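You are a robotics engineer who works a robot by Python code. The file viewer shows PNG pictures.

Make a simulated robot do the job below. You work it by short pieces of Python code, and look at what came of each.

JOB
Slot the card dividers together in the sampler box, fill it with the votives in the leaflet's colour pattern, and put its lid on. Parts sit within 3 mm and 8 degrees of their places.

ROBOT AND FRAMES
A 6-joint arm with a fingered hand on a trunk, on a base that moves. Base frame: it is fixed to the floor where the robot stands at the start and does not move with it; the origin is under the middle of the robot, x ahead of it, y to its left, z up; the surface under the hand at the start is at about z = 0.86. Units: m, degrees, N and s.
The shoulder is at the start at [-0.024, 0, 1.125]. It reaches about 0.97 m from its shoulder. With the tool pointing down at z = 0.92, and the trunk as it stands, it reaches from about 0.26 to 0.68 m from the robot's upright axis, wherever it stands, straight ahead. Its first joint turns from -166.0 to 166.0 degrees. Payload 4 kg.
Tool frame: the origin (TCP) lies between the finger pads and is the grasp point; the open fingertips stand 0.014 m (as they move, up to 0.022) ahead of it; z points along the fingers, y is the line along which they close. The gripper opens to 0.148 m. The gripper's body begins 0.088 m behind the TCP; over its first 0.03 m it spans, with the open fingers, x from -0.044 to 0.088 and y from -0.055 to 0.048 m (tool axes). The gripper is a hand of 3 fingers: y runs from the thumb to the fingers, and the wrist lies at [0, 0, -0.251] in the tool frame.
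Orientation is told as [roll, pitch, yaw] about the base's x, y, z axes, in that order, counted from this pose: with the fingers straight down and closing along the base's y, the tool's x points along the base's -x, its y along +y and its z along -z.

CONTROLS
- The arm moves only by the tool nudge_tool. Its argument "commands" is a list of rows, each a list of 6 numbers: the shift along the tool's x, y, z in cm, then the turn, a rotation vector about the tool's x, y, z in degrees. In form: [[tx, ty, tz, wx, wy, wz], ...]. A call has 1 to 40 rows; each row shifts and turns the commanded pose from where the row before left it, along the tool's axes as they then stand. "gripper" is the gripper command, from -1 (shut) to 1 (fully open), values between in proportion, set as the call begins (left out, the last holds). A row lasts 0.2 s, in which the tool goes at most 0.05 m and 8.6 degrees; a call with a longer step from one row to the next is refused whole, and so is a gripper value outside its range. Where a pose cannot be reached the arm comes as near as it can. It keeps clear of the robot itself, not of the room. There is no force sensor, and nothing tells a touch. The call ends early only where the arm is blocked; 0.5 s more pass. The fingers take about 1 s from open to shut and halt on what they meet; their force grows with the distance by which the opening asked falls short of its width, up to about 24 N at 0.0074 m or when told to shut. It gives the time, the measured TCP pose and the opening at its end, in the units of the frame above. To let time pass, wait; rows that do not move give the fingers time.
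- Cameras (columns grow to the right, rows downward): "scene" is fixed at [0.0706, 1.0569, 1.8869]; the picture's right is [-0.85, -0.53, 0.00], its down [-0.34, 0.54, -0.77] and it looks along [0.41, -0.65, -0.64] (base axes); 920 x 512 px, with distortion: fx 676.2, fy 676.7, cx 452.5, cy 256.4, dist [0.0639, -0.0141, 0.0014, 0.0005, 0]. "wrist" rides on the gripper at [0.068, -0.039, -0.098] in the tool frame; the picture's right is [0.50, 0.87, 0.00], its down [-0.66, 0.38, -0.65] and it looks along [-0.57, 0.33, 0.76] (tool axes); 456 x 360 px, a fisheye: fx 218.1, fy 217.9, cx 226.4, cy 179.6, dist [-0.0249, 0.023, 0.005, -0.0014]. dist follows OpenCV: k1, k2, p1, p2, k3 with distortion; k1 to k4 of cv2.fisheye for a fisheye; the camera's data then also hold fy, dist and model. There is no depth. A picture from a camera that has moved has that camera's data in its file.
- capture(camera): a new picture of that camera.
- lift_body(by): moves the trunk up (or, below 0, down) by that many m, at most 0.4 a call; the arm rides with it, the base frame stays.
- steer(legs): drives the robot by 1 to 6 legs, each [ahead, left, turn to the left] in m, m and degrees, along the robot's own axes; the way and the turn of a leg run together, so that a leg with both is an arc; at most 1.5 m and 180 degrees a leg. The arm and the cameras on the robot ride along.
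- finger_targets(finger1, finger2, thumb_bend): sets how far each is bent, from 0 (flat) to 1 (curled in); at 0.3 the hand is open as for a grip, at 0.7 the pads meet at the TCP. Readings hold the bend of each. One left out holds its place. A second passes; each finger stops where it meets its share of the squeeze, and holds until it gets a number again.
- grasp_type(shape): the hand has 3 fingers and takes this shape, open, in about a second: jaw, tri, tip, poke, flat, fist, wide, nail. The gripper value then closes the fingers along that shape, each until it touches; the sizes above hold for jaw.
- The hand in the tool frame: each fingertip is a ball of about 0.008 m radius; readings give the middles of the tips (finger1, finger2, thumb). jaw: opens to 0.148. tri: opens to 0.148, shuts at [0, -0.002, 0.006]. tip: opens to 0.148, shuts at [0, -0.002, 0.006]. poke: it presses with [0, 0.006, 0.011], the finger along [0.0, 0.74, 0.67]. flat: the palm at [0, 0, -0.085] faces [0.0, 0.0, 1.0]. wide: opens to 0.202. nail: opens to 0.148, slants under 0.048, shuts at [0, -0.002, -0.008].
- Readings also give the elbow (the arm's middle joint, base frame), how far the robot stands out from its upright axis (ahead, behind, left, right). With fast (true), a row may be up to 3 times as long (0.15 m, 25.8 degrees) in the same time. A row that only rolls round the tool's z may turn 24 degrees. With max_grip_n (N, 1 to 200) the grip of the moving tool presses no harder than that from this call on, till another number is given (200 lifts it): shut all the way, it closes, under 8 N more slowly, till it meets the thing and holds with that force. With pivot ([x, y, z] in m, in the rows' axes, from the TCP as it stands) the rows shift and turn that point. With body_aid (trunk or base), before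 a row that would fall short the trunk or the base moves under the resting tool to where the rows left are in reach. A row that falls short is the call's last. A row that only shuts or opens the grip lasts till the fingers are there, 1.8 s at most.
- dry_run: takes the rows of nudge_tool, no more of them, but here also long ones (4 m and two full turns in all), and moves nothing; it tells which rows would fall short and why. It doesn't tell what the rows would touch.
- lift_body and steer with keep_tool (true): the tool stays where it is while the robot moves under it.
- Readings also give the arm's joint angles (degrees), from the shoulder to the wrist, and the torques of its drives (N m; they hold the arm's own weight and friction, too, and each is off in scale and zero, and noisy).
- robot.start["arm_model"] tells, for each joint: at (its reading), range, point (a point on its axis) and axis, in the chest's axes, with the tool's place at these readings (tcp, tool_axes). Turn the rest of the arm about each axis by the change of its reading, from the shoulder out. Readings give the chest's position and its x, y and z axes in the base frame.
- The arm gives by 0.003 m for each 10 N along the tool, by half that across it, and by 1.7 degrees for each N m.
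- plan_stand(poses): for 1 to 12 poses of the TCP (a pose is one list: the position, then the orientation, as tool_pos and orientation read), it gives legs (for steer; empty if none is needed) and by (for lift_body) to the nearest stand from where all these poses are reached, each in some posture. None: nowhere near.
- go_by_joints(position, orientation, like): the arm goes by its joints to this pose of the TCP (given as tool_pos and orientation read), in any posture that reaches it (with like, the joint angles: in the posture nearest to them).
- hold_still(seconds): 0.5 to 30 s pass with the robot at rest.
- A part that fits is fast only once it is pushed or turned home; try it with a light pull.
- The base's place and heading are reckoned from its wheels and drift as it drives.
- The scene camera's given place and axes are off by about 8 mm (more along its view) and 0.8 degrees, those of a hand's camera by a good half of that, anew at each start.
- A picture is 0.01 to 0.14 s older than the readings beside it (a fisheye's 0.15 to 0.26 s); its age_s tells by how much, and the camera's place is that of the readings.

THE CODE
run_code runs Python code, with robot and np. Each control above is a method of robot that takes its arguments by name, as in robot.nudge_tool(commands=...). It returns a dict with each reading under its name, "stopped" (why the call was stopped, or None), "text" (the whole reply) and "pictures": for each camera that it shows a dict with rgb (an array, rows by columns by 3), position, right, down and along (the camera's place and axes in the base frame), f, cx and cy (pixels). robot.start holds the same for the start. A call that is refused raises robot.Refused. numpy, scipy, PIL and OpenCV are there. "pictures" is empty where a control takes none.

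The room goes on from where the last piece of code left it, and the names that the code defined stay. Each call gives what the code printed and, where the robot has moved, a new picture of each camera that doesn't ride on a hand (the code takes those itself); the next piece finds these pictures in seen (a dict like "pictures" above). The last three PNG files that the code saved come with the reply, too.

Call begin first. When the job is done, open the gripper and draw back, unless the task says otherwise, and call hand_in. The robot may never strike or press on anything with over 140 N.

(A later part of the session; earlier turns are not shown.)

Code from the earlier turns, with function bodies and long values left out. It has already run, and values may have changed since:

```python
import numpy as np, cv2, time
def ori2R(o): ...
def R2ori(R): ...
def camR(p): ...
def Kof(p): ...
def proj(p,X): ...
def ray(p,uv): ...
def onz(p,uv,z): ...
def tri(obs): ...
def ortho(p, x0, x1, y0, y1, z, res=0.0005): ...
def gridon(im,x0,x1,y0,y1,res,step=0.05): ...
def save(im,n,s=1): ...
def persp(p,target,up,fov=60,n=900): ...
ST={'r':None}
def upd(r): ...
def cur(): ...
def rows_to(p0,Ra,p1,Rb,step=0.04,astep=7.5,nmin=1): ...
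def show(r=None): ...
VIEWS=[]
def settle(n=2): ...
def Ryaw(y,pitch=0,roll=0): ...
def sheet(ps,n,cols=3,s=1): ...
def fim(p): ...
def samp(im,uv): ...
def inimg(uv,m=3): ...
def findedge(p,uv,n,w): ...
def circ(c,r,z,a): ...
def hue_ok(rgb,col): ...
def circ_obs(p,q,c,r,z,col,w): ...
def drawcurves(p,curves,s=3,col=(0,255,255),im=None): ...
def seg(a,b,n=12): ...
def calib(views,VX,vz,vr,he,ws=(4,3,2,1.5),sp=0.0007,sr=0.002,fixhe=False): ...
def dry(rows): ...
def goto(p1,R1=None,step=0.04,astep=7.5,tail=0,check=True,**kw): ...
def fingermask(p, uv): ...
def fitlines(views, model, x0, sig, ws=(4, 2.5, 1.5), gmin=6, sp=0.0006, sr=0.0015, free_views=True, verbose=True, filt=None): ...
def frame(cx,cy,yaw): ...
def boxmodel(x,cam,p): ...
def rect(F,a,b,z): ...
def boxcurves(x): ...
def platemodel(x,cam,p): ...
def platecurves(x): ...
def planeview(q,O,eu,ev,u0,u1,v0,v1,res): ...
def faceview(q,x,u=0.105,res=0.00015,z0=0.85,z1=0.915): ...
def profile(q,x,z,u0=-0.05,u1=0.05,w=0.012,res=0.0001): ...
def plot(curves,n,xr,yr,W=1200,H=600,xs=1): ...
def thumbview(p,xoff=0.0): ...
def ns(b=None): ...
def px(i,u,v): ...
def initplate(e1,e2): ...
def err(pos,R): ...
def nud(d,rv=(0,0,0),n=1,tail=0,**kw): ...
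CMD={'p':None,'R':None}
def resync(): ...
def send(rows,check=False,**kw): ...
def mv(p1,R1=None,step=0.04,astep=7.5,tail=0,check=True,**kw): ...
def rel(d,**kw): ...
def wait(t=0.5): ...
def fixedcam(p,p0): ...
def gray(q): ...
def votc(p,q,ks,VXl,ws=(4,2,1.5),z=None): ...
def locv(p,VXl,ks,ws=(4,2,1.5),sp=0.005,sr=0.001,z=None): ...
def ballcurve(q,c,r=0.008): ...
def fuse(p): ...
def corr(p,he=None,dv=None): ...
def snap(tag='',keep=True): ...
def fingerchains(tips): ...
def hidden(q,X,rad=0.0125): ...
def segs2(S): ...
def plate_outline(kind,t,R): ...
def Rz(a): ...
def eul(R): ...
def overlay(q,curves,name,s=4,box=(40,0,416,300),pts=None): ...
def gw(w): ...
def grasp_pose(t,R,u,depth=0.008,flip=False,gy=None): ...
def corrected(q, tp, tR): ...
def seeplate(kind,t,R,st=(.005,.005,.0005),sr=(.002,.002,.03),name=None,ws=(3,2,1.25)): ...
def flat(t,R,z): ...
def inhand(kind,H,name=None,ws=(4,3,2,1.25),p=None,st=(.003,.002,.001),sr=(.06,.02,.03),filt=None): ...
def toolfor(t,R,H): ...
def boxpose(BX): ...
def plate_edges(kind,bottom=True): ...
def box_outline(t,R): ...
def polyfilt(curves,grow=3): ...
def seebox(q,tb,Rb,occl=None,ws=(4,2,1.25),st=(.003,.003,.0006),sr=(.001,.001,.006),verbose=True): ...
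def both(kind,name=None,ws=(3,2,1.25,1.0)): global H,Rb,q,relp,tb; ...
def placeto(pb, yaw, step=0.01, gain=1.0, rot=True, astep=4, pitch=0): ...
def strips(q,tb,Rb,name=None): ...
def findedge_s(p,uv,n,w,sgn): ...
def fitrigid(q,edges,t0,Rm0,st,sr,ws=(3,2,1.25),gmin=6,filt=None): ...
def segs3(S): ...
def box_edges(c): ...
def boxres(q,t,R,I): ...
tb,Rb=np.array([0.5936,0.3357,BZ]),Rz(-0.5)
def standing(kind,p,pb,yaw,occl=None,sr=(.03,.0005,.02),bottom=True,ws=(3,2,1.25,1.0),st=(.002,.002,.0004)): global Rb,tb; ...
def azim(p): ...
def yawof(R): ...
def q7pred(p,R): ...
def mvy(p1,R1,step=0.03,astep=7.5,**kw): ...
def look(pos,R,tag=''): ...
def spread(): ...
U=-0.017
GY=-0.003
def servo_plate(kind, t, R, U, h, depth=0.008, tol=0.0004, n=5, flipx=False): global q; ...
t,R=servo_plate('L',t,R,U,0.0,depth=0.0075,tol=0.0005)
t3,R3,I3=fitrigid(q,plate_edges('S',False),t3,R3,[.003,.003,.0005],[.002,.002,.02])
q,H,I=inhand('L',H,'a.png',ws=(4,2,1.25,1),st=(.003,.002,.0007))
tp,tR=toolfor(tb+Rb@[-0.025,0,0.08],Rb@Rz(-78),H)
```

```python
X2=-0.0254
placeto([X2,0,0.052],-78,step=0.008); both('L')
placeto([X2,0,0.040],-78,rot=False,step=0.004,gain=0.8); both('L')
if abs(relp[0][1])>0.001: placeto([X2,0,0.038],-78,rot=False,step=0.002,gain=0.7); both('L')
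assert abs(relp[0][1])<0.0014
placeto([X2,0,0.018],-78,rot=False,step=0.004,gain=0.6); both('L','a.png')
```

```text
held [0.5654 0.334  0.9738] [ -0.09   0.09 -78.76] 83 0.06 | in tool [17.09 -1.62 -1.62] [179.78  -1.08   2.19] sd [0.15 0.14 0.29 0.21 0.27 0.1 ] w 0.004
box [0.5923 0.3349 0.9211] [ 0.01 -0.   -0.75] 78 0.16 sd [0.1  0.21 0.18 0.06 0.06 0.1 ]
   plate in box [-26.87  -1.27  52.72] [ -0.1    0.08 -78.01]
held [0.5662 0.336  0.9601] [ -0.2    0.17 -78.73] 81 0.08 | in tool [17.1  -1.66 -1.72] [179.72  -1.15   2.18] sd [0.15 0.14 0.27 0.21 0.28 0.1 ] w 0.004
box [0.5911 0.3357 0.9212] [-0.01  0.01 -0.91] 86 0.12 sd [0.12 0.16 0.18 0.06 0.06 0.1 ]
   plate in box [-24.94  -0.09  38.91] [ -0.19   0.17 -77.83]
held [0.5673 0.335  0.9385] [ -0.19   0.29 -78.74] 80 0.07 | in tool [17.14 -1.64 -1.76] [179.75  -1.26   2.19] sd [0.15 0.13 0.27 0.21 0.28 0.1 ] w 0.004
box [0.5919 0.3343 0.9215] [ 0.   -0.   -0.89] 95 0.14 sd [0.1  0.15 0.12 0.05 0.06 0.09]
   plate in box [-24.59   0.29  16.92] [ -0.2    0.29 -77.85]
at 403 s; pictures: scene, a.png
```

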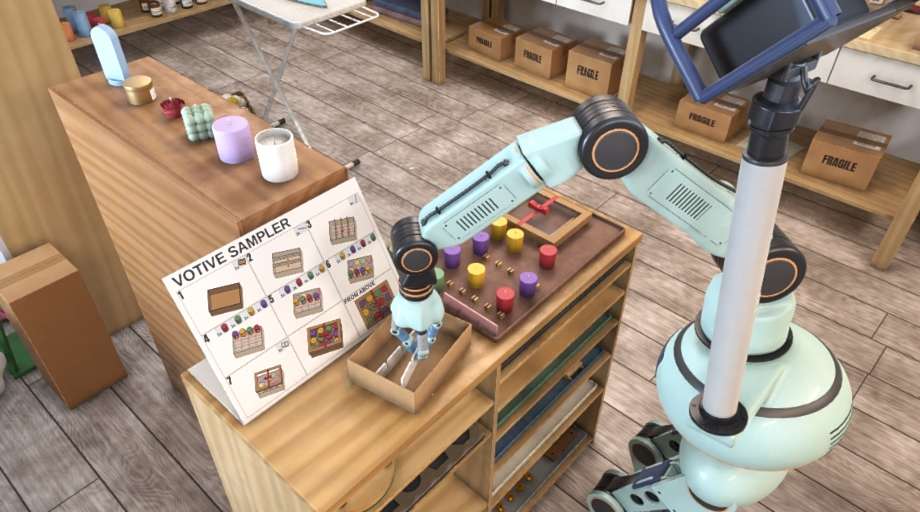

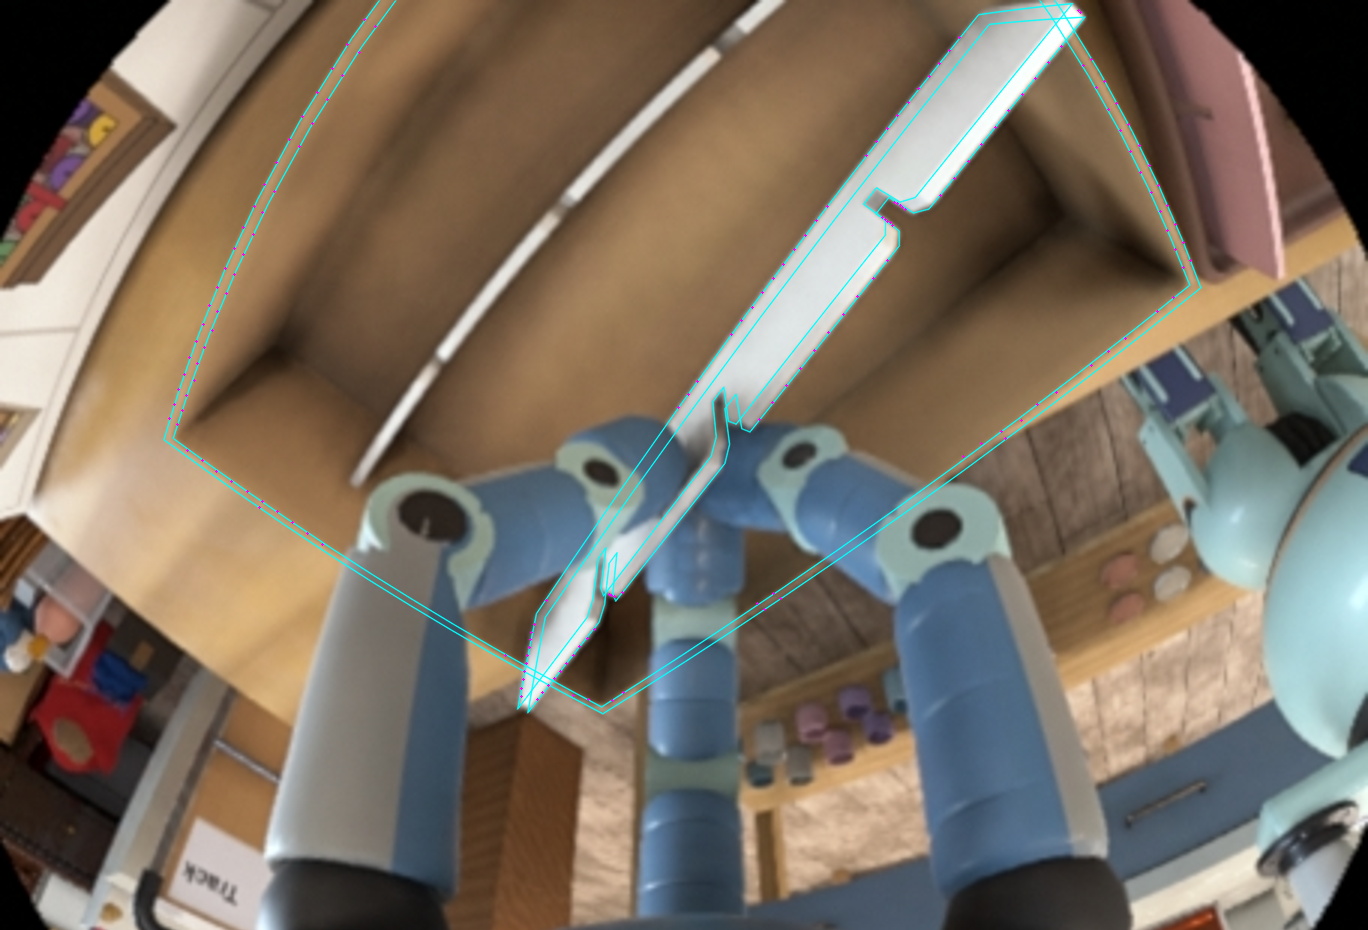

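```python
placeto([X2,-0.0002,0.002],-84.5,step=0.004,astep=2); both('L')
placeto([X2,-0.0002,-0.009],-89.9,step=0.003,astep=1.5); both('L')
placeto([X2,-0.0002,-0.016],-90,step=0.002,rot=False,gain=0.7); both('L')
placeto([X2,-0.0002,-0.0212],-90,step=0.002,rot=False,gain=0.6); both('L','a.png'); show()
```

```text
held [0.5663 0.3345 0.9233] [ -0.13  -0.18 -85.43] 80 0.07 | in tool [17.12 -1.58 -1.73] [179.78  -1.22   2.15] sd [0.15 0.14 0.27 0.21 0.27 0.1 ] w 0.004
box [0.592  0.3345 0.9203] [ 0.   -0.01 -0.75] 100 0.21 sd [0.1  0.15 0.11 0.05 0.06 0.1 ]
   plate in box [-25.71  -0.31   2.98] [ -0.14  -0.18 -84.67]
held [0.567  0.3343 0.9122] [  0.16   0.29 -90.58] 79 0.07 | in tool [17.21 -1.53 -1.61] [179.63  -1.49   2.22] sd [0.15 0.14 0.29 0.21 0.29 0.11] w 0.0039
box [0.5917 0.3335 0.9207] [ 0.01 -0.   -0.89] 104 0.27 sd [0.1  0.17 0.09 0.05 0.06 0.11]
   plate in box [-24.76   0.43  -8.53] [  0.15   0.28 -89.69]
held [0.5666 0.334  0.9042] [  0.2    0.27 -90.53] 79 0.07 | in tool [17.16 -1.52 -1.54] [179.68  -1.46   2.19] sd [0.15 0.14 0.3  0.21 0.29 0.11] w 0.0039
box [0.5927 0.3337 0.9209] [ 0.02 -0.   -0.89] 98 0.21 sd [0.09 0.22 0.08 0.05 0.06 0.1 ]
   plate in box [-26.1   -0.14 -16.69] [  0.2    0.24 -89.64]
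held [0.5676 0.334  0.9005] [ -0.7    0.7  -89.58] 81 0.09 | in tool [17.34 -2.26 -1.4 ] [178.79  -1.87   1.29] sd [0.17 0.22 0.48 0.23 0.44 0.16] w 0.0042
box [0.5922 0.3352 0.9211] [ 0.02 -0.01 -0.82] 91 0.17 sd [0.09 0.32 0.08 0.05 0.06 0.1 ]
   plate in box [-24.61  -1.54 -20.67] [ -0.71   0.68 -88.77]
t 410.0 pos [0.5652, 0.3517, 0.8978] ori [-0.5, 1.2, 91.6] w 0.0042 bend [0.7, 0.7, 0.68] q [-46.3, 42.9, 0.0, 82.9, -8.9, 49.5, -140.9]
at 410 s; pictures: scene, a.png
```

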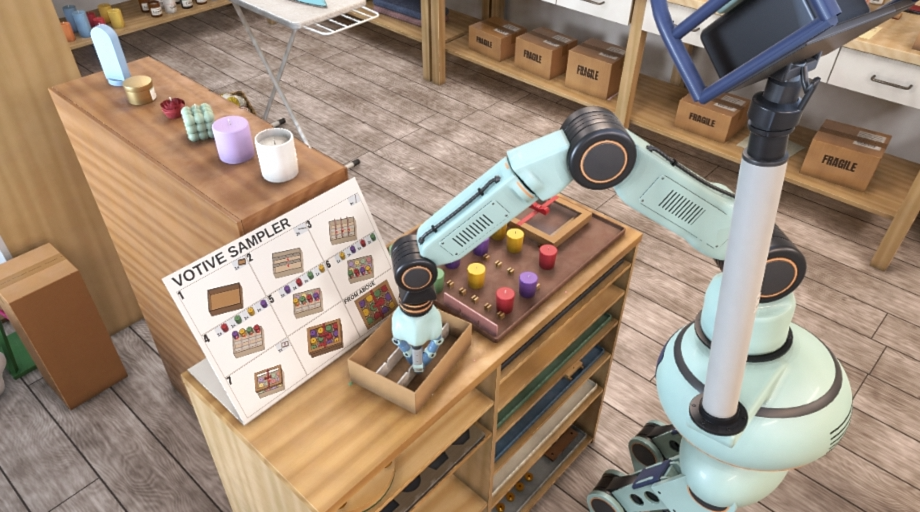

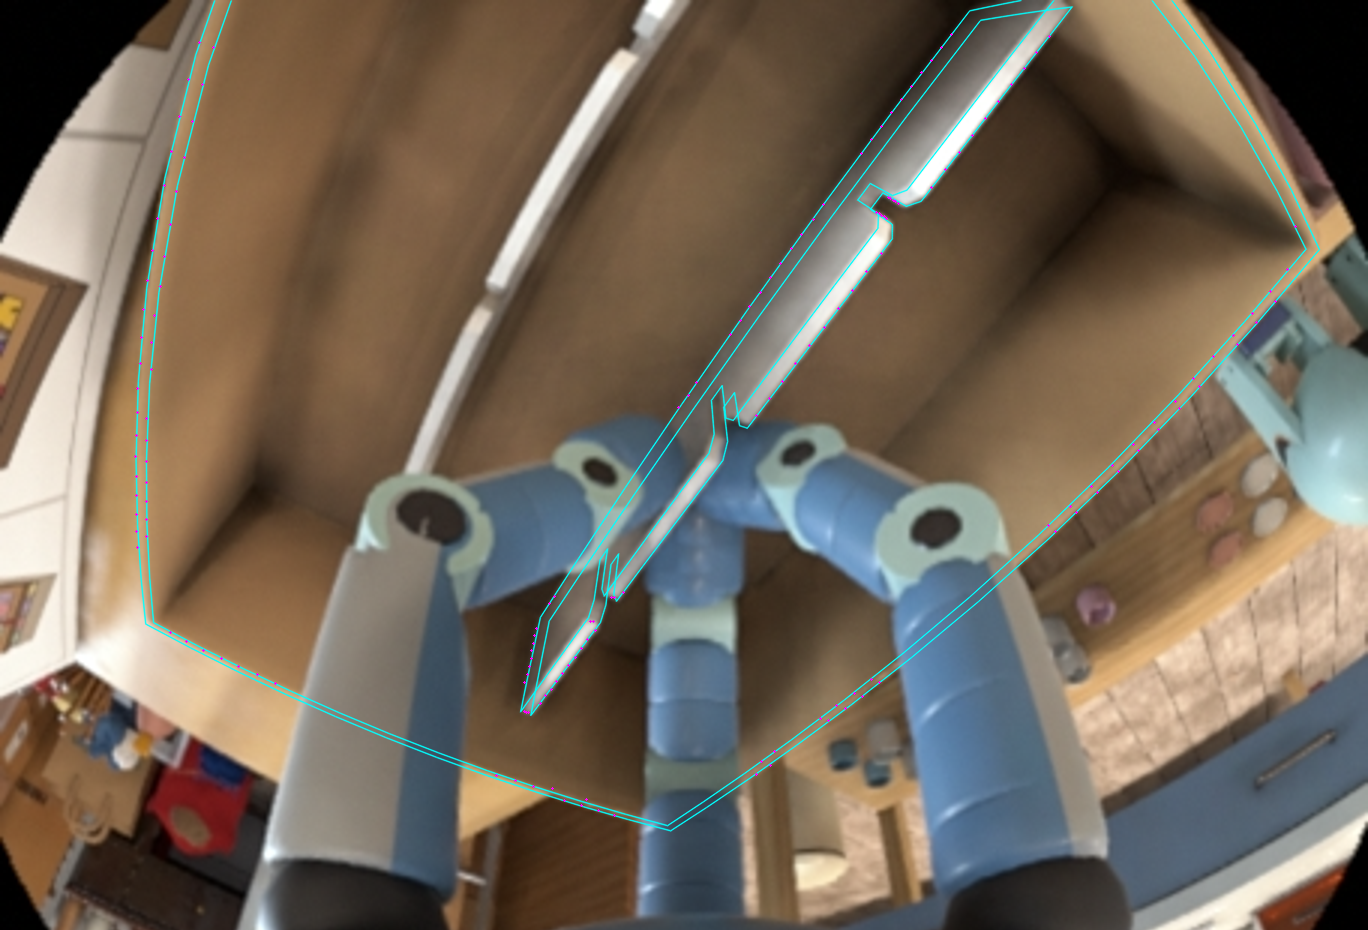

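```python
placeto([X2,0.0,-0.018],-90,step=0.002,rot=False,gain=0.9); both('L'); both('L','a.png')
```

```text
held [0.5663 0.3361 0.902 ] [ -0.54  -0.06 -90.26] 75 0.08 | in tool [17.3  -1.89 -1.17] [178.98  -1.12   1.92] sd [0.16 0.24 0.56 0.25 0.43 0.15] w 0.0042
box [0.592  0.3366 0.9205] [ 0.01 -0.01 -0.93] 99 0.19 sd [0.09 0.29 0.08 0.05 0.06 0.09]
   plate in box [-25.71  -0.9  -18.5 ] [ -0.54  -0.08 -89.33]
held [0.5662 0.3361 0.9017] [ -0.53  -0.26 -90.19] 78 0.09 | in tool [17.24 -1.8  -0.91] [178.99  -0.92   1.85] sd [0.16 0.22 0.49 0.25 0.43 0.16] w 0.0042
box [0.592  0.3367 0.9205] [ 0.01 -0.01 -0.9 ] 94 0.19 sd [0.09 0.31 0.08 0.05 0.06 0.1 ]
   plate in box [-25.79  -0.96 -18.8 ] [ -0.54  -0.27 -89.29]
at 412 s; pictures: scene, a.png
```

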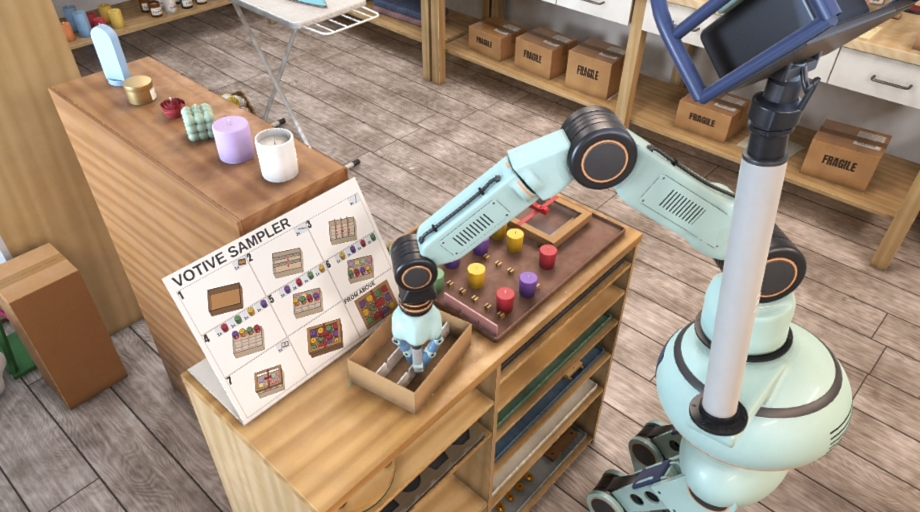

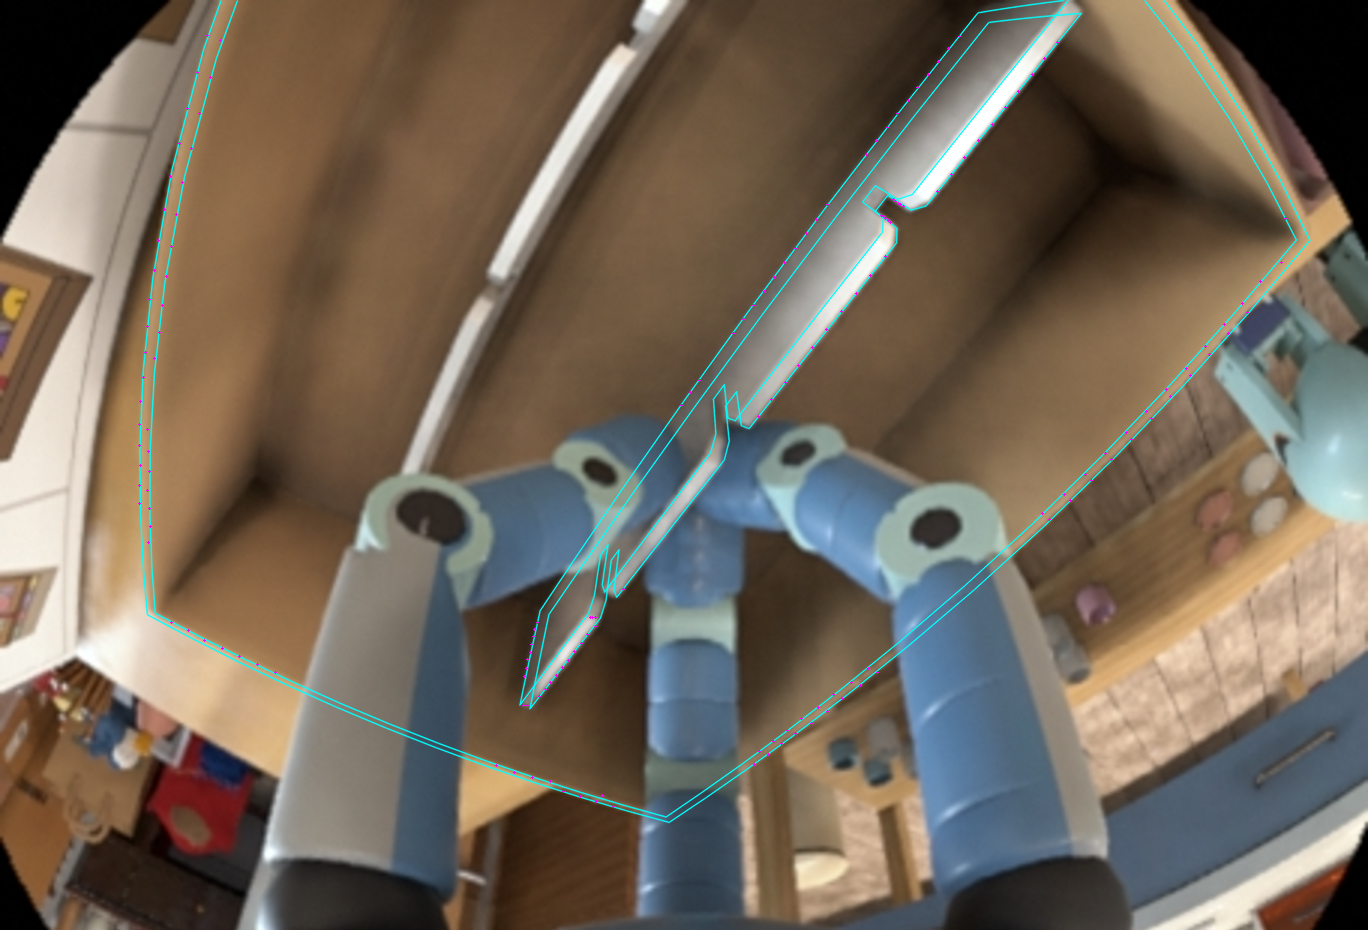

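```python
ims=[]
for p in (VIEWS[-5],VIEWS[-4],VIEWS[-3],VIEWS[-1]):
    q_=corr(p); po=plate_outline('L',q_['tp']+q_['tR']@H[0],q_['tR']@H[1]); t_,R_,I_=seebox(q_,tb,Rb,po); print('   ',boxres(q_,t_,R_,I_),'tool',q_['tp'],'cmd',p['cmd'][0])
    ta,Ra_,Ia=fitrigid(q_,plate_edges('L',False),t_+R_@[0.0243,0,-0.0236],R_@Rz(90.3),[.002,.002,.0003],[.001,.001,.005]); print('   L1 in box',(R_.T@(ta-t_)*1000).round(2),Ia['n'],Ia['sd'])
    ims.append(strips(q_,t_,R_))
sheet(ims,'a.png',2)
```

```text
box [0.5918 0.3346 0.9206] [ 0.01 -0.01 -0.95] 91 0.17 sd [0.09 0.31 0.09 0.05 0.06 0.1 ]
    -76.18(16) -73.72(17) 73.78(22) 76.24(19) - - 98.87(12) 101.00(4) tool [0.565  0.3514 0.9102] cmd [0.5644 0.3532 0.9117]
   L1 in box [ 24.55  -0.94 -23.6 ] 30 [0.14 0.09 0.3  0.06 0.06 0.15]
box [0.5927 0.3352 0.9209] [ 0.01 -0.01 -0.91] 95 0.2 sd [0.09 0.28 0.08 0.05 0.06 0.1 ]
    -76.17(18) -73.71(20) 73.62(21) 76.28(18) - - 98.77(12) 101.03(4) tool [0.5646 0.351  0.9023] cmd [0.564  0.3528 0.9042]
   L1 in box [ 24.58  -1.17 -23.6 ] 29 [0.12 0.09 0.3  0.06 0.06 0.16]
box [0.5923 0.3353 0.9211] [ 0.02 -0.01 -0.81] 92 0.18 sd [0.09 0.34 0.08 0.05 0.06 0.1 ]
    -76.16(17) -73.70(19) 73.67(18) 76.28(20) - - 98.95(12) 101.28(5) tool [0.5649 0.3513 0.8987] cmd [0.5644 0.3528 0.8997]
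   L1 in box [ 24.58  -1.29 -23.6 ] 28 [0.12 0.09 0.3  0.06 0.06 0.16]
box [0.592  0.3367 0.9205] [ 0.01 -0.   -0.9 ] 94 0.2 sd [0.1  0.31 0.08 0.05 0.06 0.1 ]
    -76.06(20) -73.76(21) 73.70(18) 76.27(18) - - 98.78(12) 101.10(4) tool [0.5639 0.3533 0.9004] cmd [0.5637 0.3542 0.9024]
   L1 in box [ 24.61  -1.32 -23.6 ] 29 [0.12 0.09 0.3  0.06 0.06 0.15]
at 412 s; pictures: a.png
```

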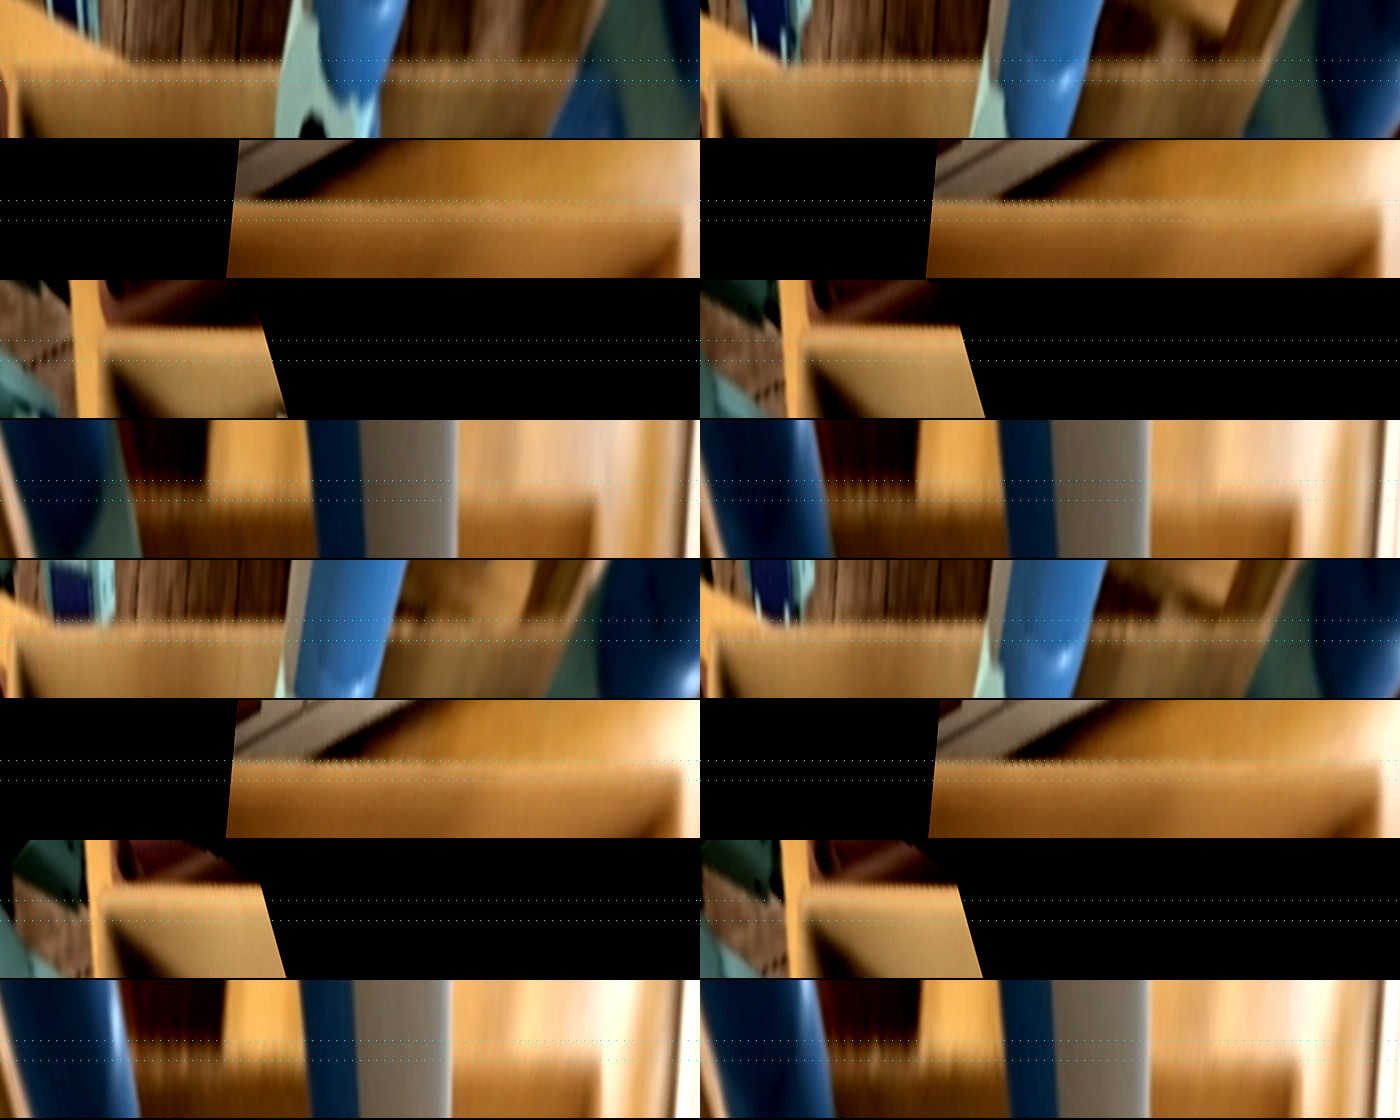

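```python
def inimg(uv,m=3):
    return (uv[:,0]>m)&(uv[:,0]<455-m)&(uv[:,1]>m)&(uv[:,1]<305)&(np.hypot(uv[:,0]-226.4,uv[:,1]-179.6)<241)
both('L')
placeto([X2,-0.0001,-0.021],-89.85,step=0.001); both('L')
placeto([X2,-0.0001,-0.0238],-90,step=0.001,rot=False,gain=0.4); both('L','a.png'); print(q['tp'],CMD['p'])
```

```text
held [0.5662 0.3361 0.9016] [ -0.49  -0.21 -90.21] 78 0.1 | in tool [17.25 -1.76 -0.81] [179.03  -0.97   1.87] sd [0.16 0.22 0.5  0.25 0.43 0.16] w 0.0042
box [0.592  0.3352 0.9205] [ 0.02 -0.   -0.89] 105 0.21 sd [0.09 0.17 0.08 0.05 0.06 0.1 ]
   plate in box [-25.84   0.56 -18.92] [ -0.49  -0.23 -89.32]
held [0.5671 0.3355 0.8999] [ -0.41   1.27 -89.73] 79 0.07 | in tool [17.42 -2.37 -1.06] [178.64  -2.19   0.88] sd [0.17 0.2  0.44 0.23 0.47 0.15] w 0.0042
box [0.592  0.3349 0.9209] [ 0.01 -0.   -0.96] 101 0.19 sd [0.1  0.18 0.08 0.05 0.06 0.1 ]
   plate in box [-24.99   0.2  -21.04] [ -0.41   1.26 -88.77]
held [0.5655 0.3351 0.8978] [ -0.39   1.19 -90.06] 78 0.09 | in tool [17.4  -2.27 -1.21] [178.7   -2.06   1.24] sd [0.17 0.21 0.5  0.24 0.45 0.15] w 0.0042
box [0.5913 0.335  0.9208] [ 0.03 -0.   -0.94] 100 0.21 sd [0.1  0.19 0.08 0.05 0.06 0.1 ]
   plate in box [-25.85  -0.33 -22.96] [ -0.39   1.15 -89.13]
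[0.5629 0.3525 0.8963] [0.5641 0.3534 0.8976]
at 415 s; pictures: scene, a.png
```

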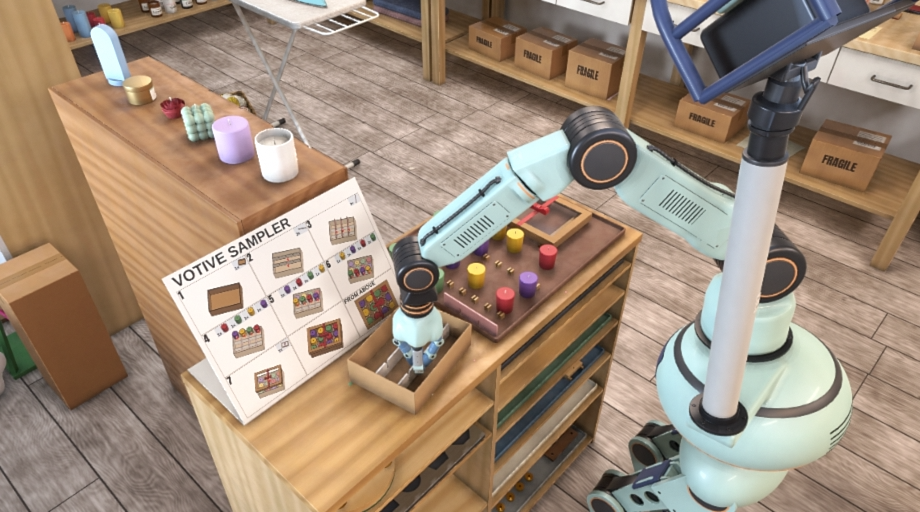

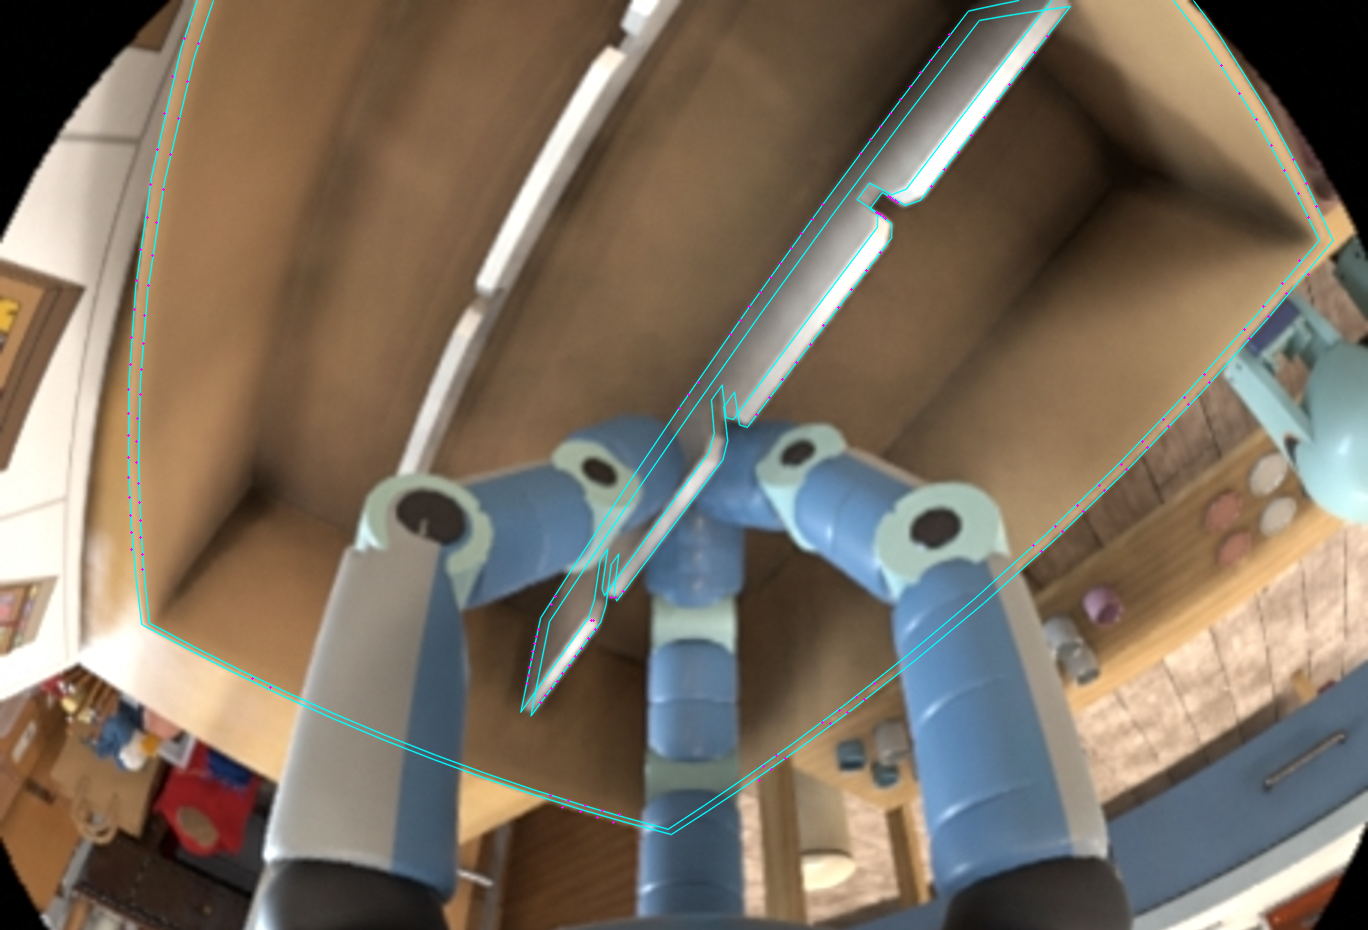

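```python
def seated(kind):
    t,R,I=fitrigid(q,plate_edges(kind),tb+Rb@np.array([relp[0][0],relp[0][1],-0.0236]),Rb@Rz(eul(relp[1])[2]),[.002,.002,.0003],[.03,.0005,.02],ws=(3,2,1.25,1))
    print('   if seated:',(Rb.T@(t-tb)*1000).round(2),eul(Rb.T@R).round(2),round(I['mad'],2)); return t,R
rel([0,0,-0.002],check=False); both('L'); seated('L'); print(q['tp'],CMD['p'],ST['r']['joint torques'])
send([[0]*6]*4,gripper=-1,max_grip_n=1.5); both('L','a.png'); seated('L')
```

```text
held [0.5657 0.3347 0.8974] [ -0.23   1.29 -90.13] 76 0.09 | in tool [17.45 -2.02 -1.31] [178.69  -2.11   1.32] sd [0.17 0.21 0.47 0.24 0.46 0.15] w 0.0047
box [0.5917 0.3347 0.9212] [ 0.04 -0.   -0.9 ] 96 0.27 sd [0.1  0.21 0.09 0.05 0.06 0.11]
   plate in box [-26.03  -0.37 -23.75] [ -0.23   1.26 -89.23]
   if seated: [-25.89  -0.07 -23.4 ] [ -0.49   0.   -88.77] 0.06
[0.5634 0.3521 0.8958] [0.5641 0.3534 0.8956] [-2.31, -19.2, -1.1, -5.08, -0.1, -0.13, 0.11]
held [0.5662 0.3347 0.8973] [ -0.96   1.31 -90.14] 76 0.07 | in tool [17.45 -2.54 -1.54] [177.98  -2.13   1.33] sd [0.17 0.2  0.46 0.23 0.46 0.15] w 0.0037
box [0.5918 0.3346 0.9211] [ 0.04 -0.   -0.91] 94 0.24 sd [0.1  0.22 0.09 0.05 0.06 0.11]
   plate in box [-25.59  -0.34 -23.76] [ -0.96   1.28 -89.23]
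   if seated: [-25.47  -0.04 -23.43] [ -1.2    0.01 -88.74] 0.07
at 418 s; pictures: scene, a.png
```

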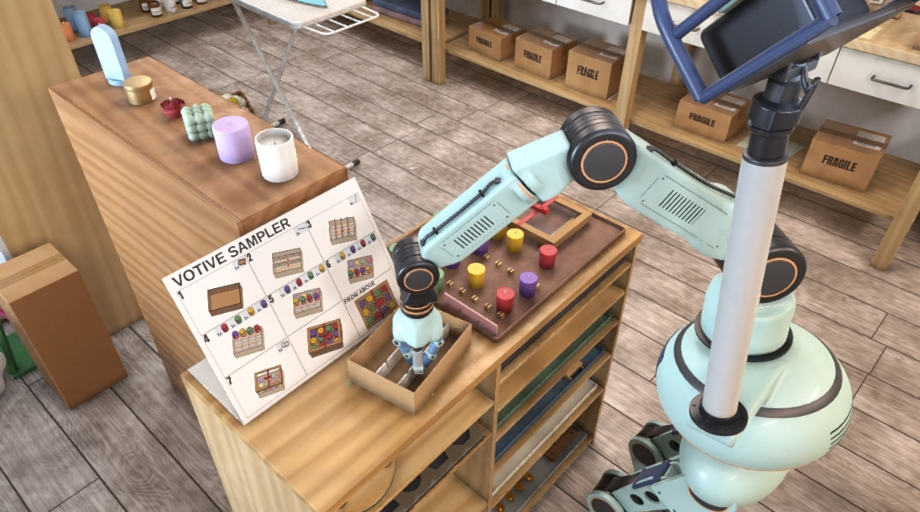

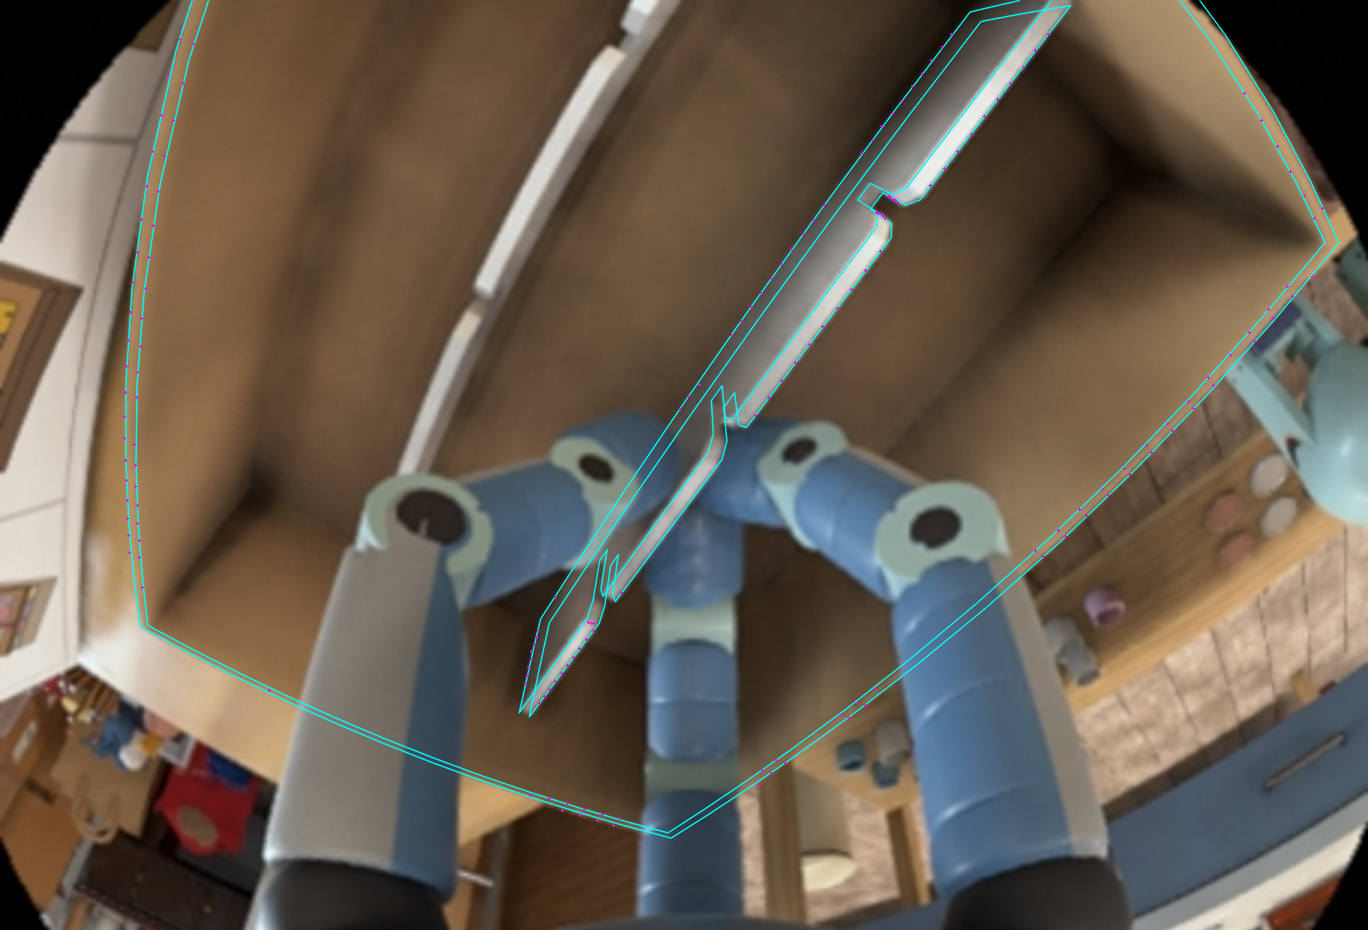

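```python
send([[0]*6]*3,gripper=-1,max_grip_n=8)
rel([0,0,0.0035],step=0.002,check=False); both('L')
c=q['tp']+q['tR']@H[0]; d=CMD['p']-q['tp']; Q=Rz(-0.9)
mv(c+Q@(q['tp']-c)+d+[0.0002,0,0],Q@CMD['R'],check=False); both('L')
print(q['tp'],CMD['p'])
```

```text
held [0.567  0.3348 0.8999] [ -1.36   1.07 -89.73] 78 0.09 | in tool [17.4  -2.79 -1.62] [177.76  -1.94   0.95] sd [0.17 0.19 0.46 0.23 0.47 0.15] w 0.0027
box [0.592  0.3346 0.9211] [ 0.03 -0.   -0.92] 99 0.18 sd [0.1  0.18 0.08 0.05 0.06 0.1 ]
   plate in box [-24.96  -0.15 -21.22] [ -1.36   1.05 -88.82]
held [0.5674 0.3341 0.8988] [ -0.81   1.08 -90.2 ] 79 0.08 | in tool [17.37 -2.87 -1.82] [178.19  -2.05   0.39] sd [0.17 0.19 0.47 0.22 0.46 0.14] w 0.0034
box [0.5921 0.3342 0.9199] [ 0.02 -0.   -0.93] 102 0.2 sd [0.1  0.18 0.08 0.05 0.06 0.1 ]
   plate in box [-24.69  -0.5  -21.08] [ -0.82   1.07 -89.27]
[0.5645 0.3515 0.8966] [0.5646 0.3534 0.8991]
at 421 s; pictures: scene
```

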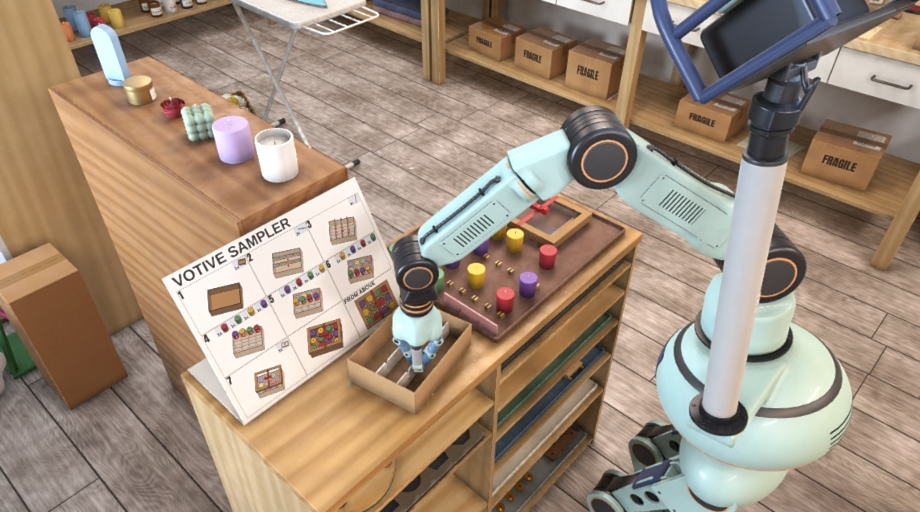

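```python
rel([0,0,0.005],step=0.002,check=False); both('L'); both('L','a.png'); print(q['tp'],CMD['p'])
```

```text
held [0.5678 0.3345 0.9046] [ -0.73   0.81 -90.6 ] 80 0.1 | in tool [17.36 -2.71 -1.8 ] [178.33  -1.78   0.72] sd [0.16 0.2  0.49 0.23 0.44 0.14] w 0.0034
box [0.592  0.3342 0.9205] [ 0.01  0.   -1.01] 110 0.23 sd [0.09 0.16 0.08 0.05 0.06 0.09]
   plate in box [-24.17  -0.14 -15.94] [ -0.73   0.8  -89.6 ]
held [0.5678 0.3345 0.9045] [ -0.75   0.68 -90.56] 80 0.09 | in tool [17.33 -2.71 -1.79] [178.3   -1.64   0.67] sd [0.16 0.2  0.49 0.23 0.41 0.14] w 0.0034
box [0.592  0.3342 0.9205] [ 0.02  0.   -1.01] 108 0.21 sd [0.09 0.16 0.08 0.05 0.06 0.09]
   plate in box [-24.16  -0.11 -15.96] [ -0.75   0.66 -89.55]
[0.5651 0.3518 0.9024] [0.5646 0.3534 0.9041]
at 423 s; pictures: scene, a.png
```

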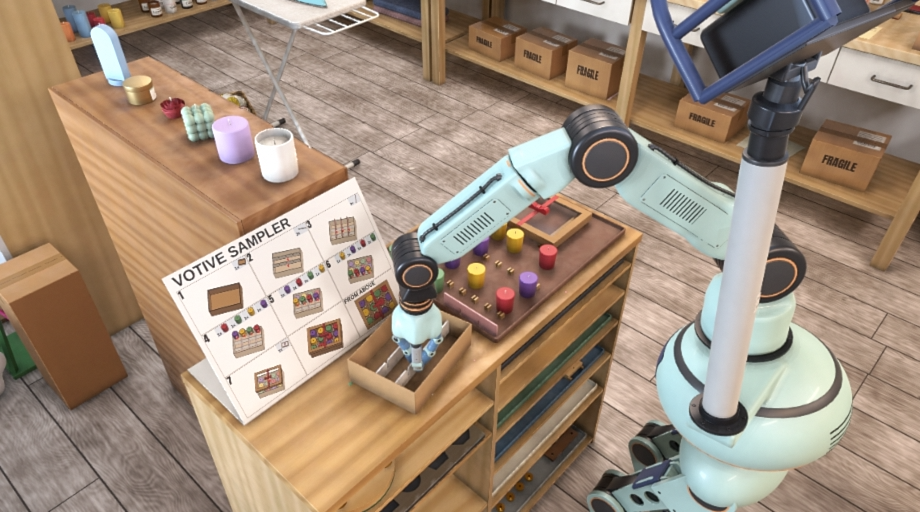

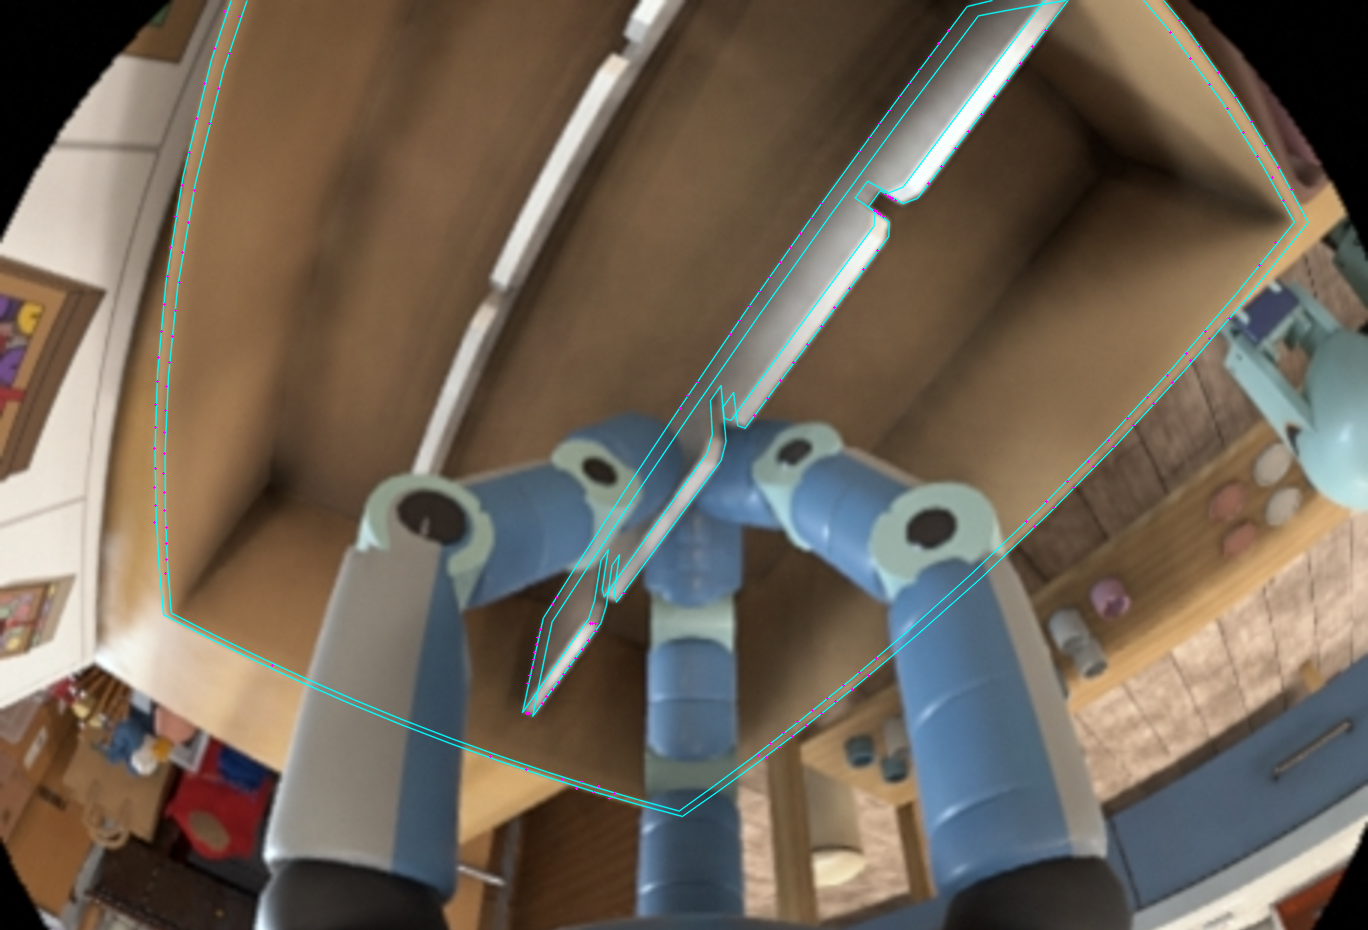

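```python
c=q['tp']+q['tR']@H[0]; d=CMD['p']-q['tp']; Q=Rz(-0.5)
mv(c+Q@(q['tp']-c)+d+[-0.0007,0,-0.003],Q@CMD['R'],check=False,step=0.0015); both('L')
placeto([X2+0.0003,-0.0001,-0.0245],-90,step=0.002,rot=False,gain=0.4); both('L'); seated('L'); print(q['tp'],CMD['p'],ST['r']['joint torques'])
send([[0]*6]*4,gripper=-1,max_grip_n=1.5); both('L'); seated('L')
```

```text
held [0.5678 0.3351 0.9015] [ -0.72   0.75 -90.98] 80 0.09 | in tool [17.34 -2.7  -1.79] [178.37  -1.66   0.69] sd [0.16 0.2  0.49 0.23 0.42 0.14] w 0.0034
box [0.5921 0.3349 0.9209] [ 0.03  0.   -0.86] 100 0.18 sd [0.1  0.18 0.08 0.05 0.06 0.1 ]
   plate in box [-24.34  -0.17 -19.42] [ -0.72   0.72 -90.12]
held [0.5661 0.3352 0.8972] [ -0.87   0.84 -91.05] 79 0.07 | in tool [17.37 -2.7  -1.77] [178.2   -1.79   0.71] sd [0.16 0.2  0.49 0.24 0.45 0.15] w 0.0034
box [0.5919 0.336  0.9209] [ 0.03 -0.01 -0.84] 95 0.2 sd [0.1  0.43 0.08 0.05 0.06 0.1 ]
   plate in box [-25.74  -1.24 -23.71] [ -0.88   0.81 -90.21]
   if seated: [-25.62  -1.04 -23.39] [ -1.08   0.01 -89.9 ] 0.06
[0.5636 0.3525 0.8951] [0.5638 0.3535 0.896 ] [-2.19, -21.88, -0.62, -5.9, -0.14, 0.01, 0.11]
held [0.5663 0.3352 0.8972] [ -0.88   0.74 -91.29] 80 0.1 | in tool [17.29 -2.92 -1.85] [178.12  -1.69   0.96] sd [0.16 0.2  0.49 0.24 0.45 0.15] w 0.0039
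box [0.5919 0.3363 0.9208] [ 0.02 -0.01 -0.88] 97 0.19 sd [0.1  0.35 0.08 0.05 0.06 0.09]
   plate in box [-25.62  -1.48 -23.55] [ -0.89   0.73 -90.41]
   if seated: [-25.57  -1.3  -23.39] [ -1.02   0.01 -90.12] 0.1
at 428 s; pictures: scene
```

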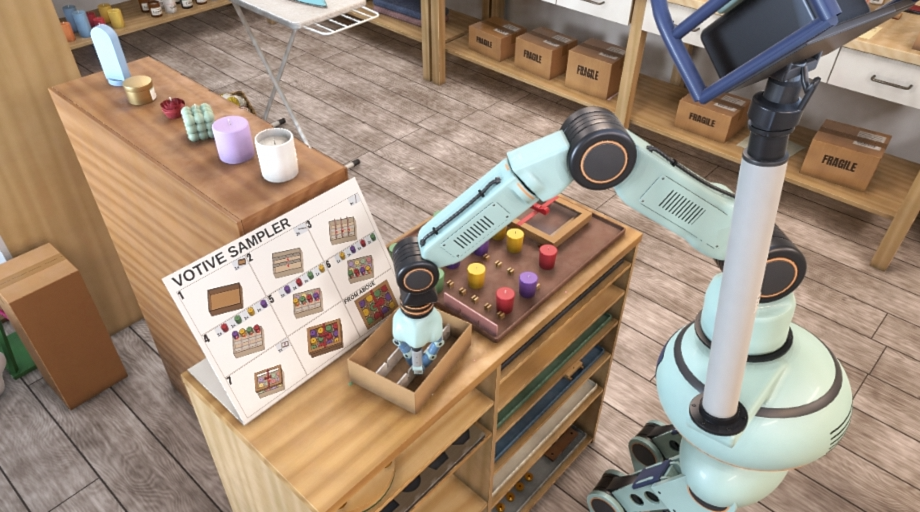

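```python
send([[0]*6]*5,gripper=gw(0.024)); both('L'); seated('L')
assert abs(eul(relp[1])[0])<2
rel([-0.0005,0,0.004],step=0.002); rel([0,0,0.02],step=0.005); rel([0,0,0.07],step=0.02); spread()
ims=[]
for pos,yaw in (([0.585,0.335,0.985],-30),([0.595,0.335,0.985],-210),([0.592,0.33,0.985],-120)):
    p=look(np.array(pos),Ryaw(yaw),'box'); cv=[]
    for x in (0.025,-0.025):
        q_,t,R=standing('L',p,[x,0,-0.0236],90,sr=(.002,.0005,.02)); cv+=plate_outline('L',t,R)
    ims.append(overlay(q_,cv+box_outline(tb,Rb),None,s=3,box=(60,0,400,200)))
sheet(ims,'a.png',1)
```

```text
held [0.5657 0.335  0.8968] [ -0.49   0.49 -91.1 ] 90 0.08 | in tool [17.17 -2.33 -2.24] [178.59  -1.42   0.79] sd [0.16 0.21 0.52 0.22 0.41 0.15] w 0.0263
box [0.5918 0.336  0.9207] [ 0.02 -0.01 -0.78] 92 0.2 sd [0.1  0.31 0.08 0.05 0.06 0.1 ]
   plate in box [-26.07  -1.37 -23.84] [ -0.49   0.46 -90.32]
   if seated: [-25.92  -1.27 -23.48] [ -0.59   0.   -90.16] 0.06
L in box [ 25.25  -0.71 -23.76] [-0.09 -0.   90.34] 101 0.21 sd [0.19 0.22 0.34 0.11 0.03 0.11] | box [0.5932 0.3349 0.9213] -0.63 168
L in box [-25.01  -0.37 -23.78] [-0.09 -0.   89.79] 97 0.18 sd [0.2  0.15 0.36 0.11 0.03 0.1 ] | box [0.5932 0.3349 0.9213] -0.62 168
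L in box [ 23.69  -0.35 -23.76] [ 0.09 -0.   90.35] 98 0.18 sd [0.18 0.14 0.34 0.11 0.03 0.09] | box [0.5917 0.3352 0.9206] -0.68 166
L in box [-26.16   0.19 -23.53] [ 0.01  0.   89.81] 75 0.13 sd [0.19 0.23 0.34 0.11 0.03 0.13] | box [0.5917 0.3352 0.9206] -0.69 166
L in box [ 24.41   0.16 -23.58] [ 0.06 -0.   90.3 ] 98 0.12 sd [0.36 0.1  0.39 0.11 0.03 0.08] | box [0.5936 0.333  0.9203] -0.73 160
L in box [-26.23   0.57 -23.75] [ 0.01 -0.   89.76] 90 0.13 sd [0.34 0.1  0.37 0.11 0.03 0.08] | box [0.5936 0.3329 0.9203] -0.74 161
at 449 s; pictures: scene, a.png
```

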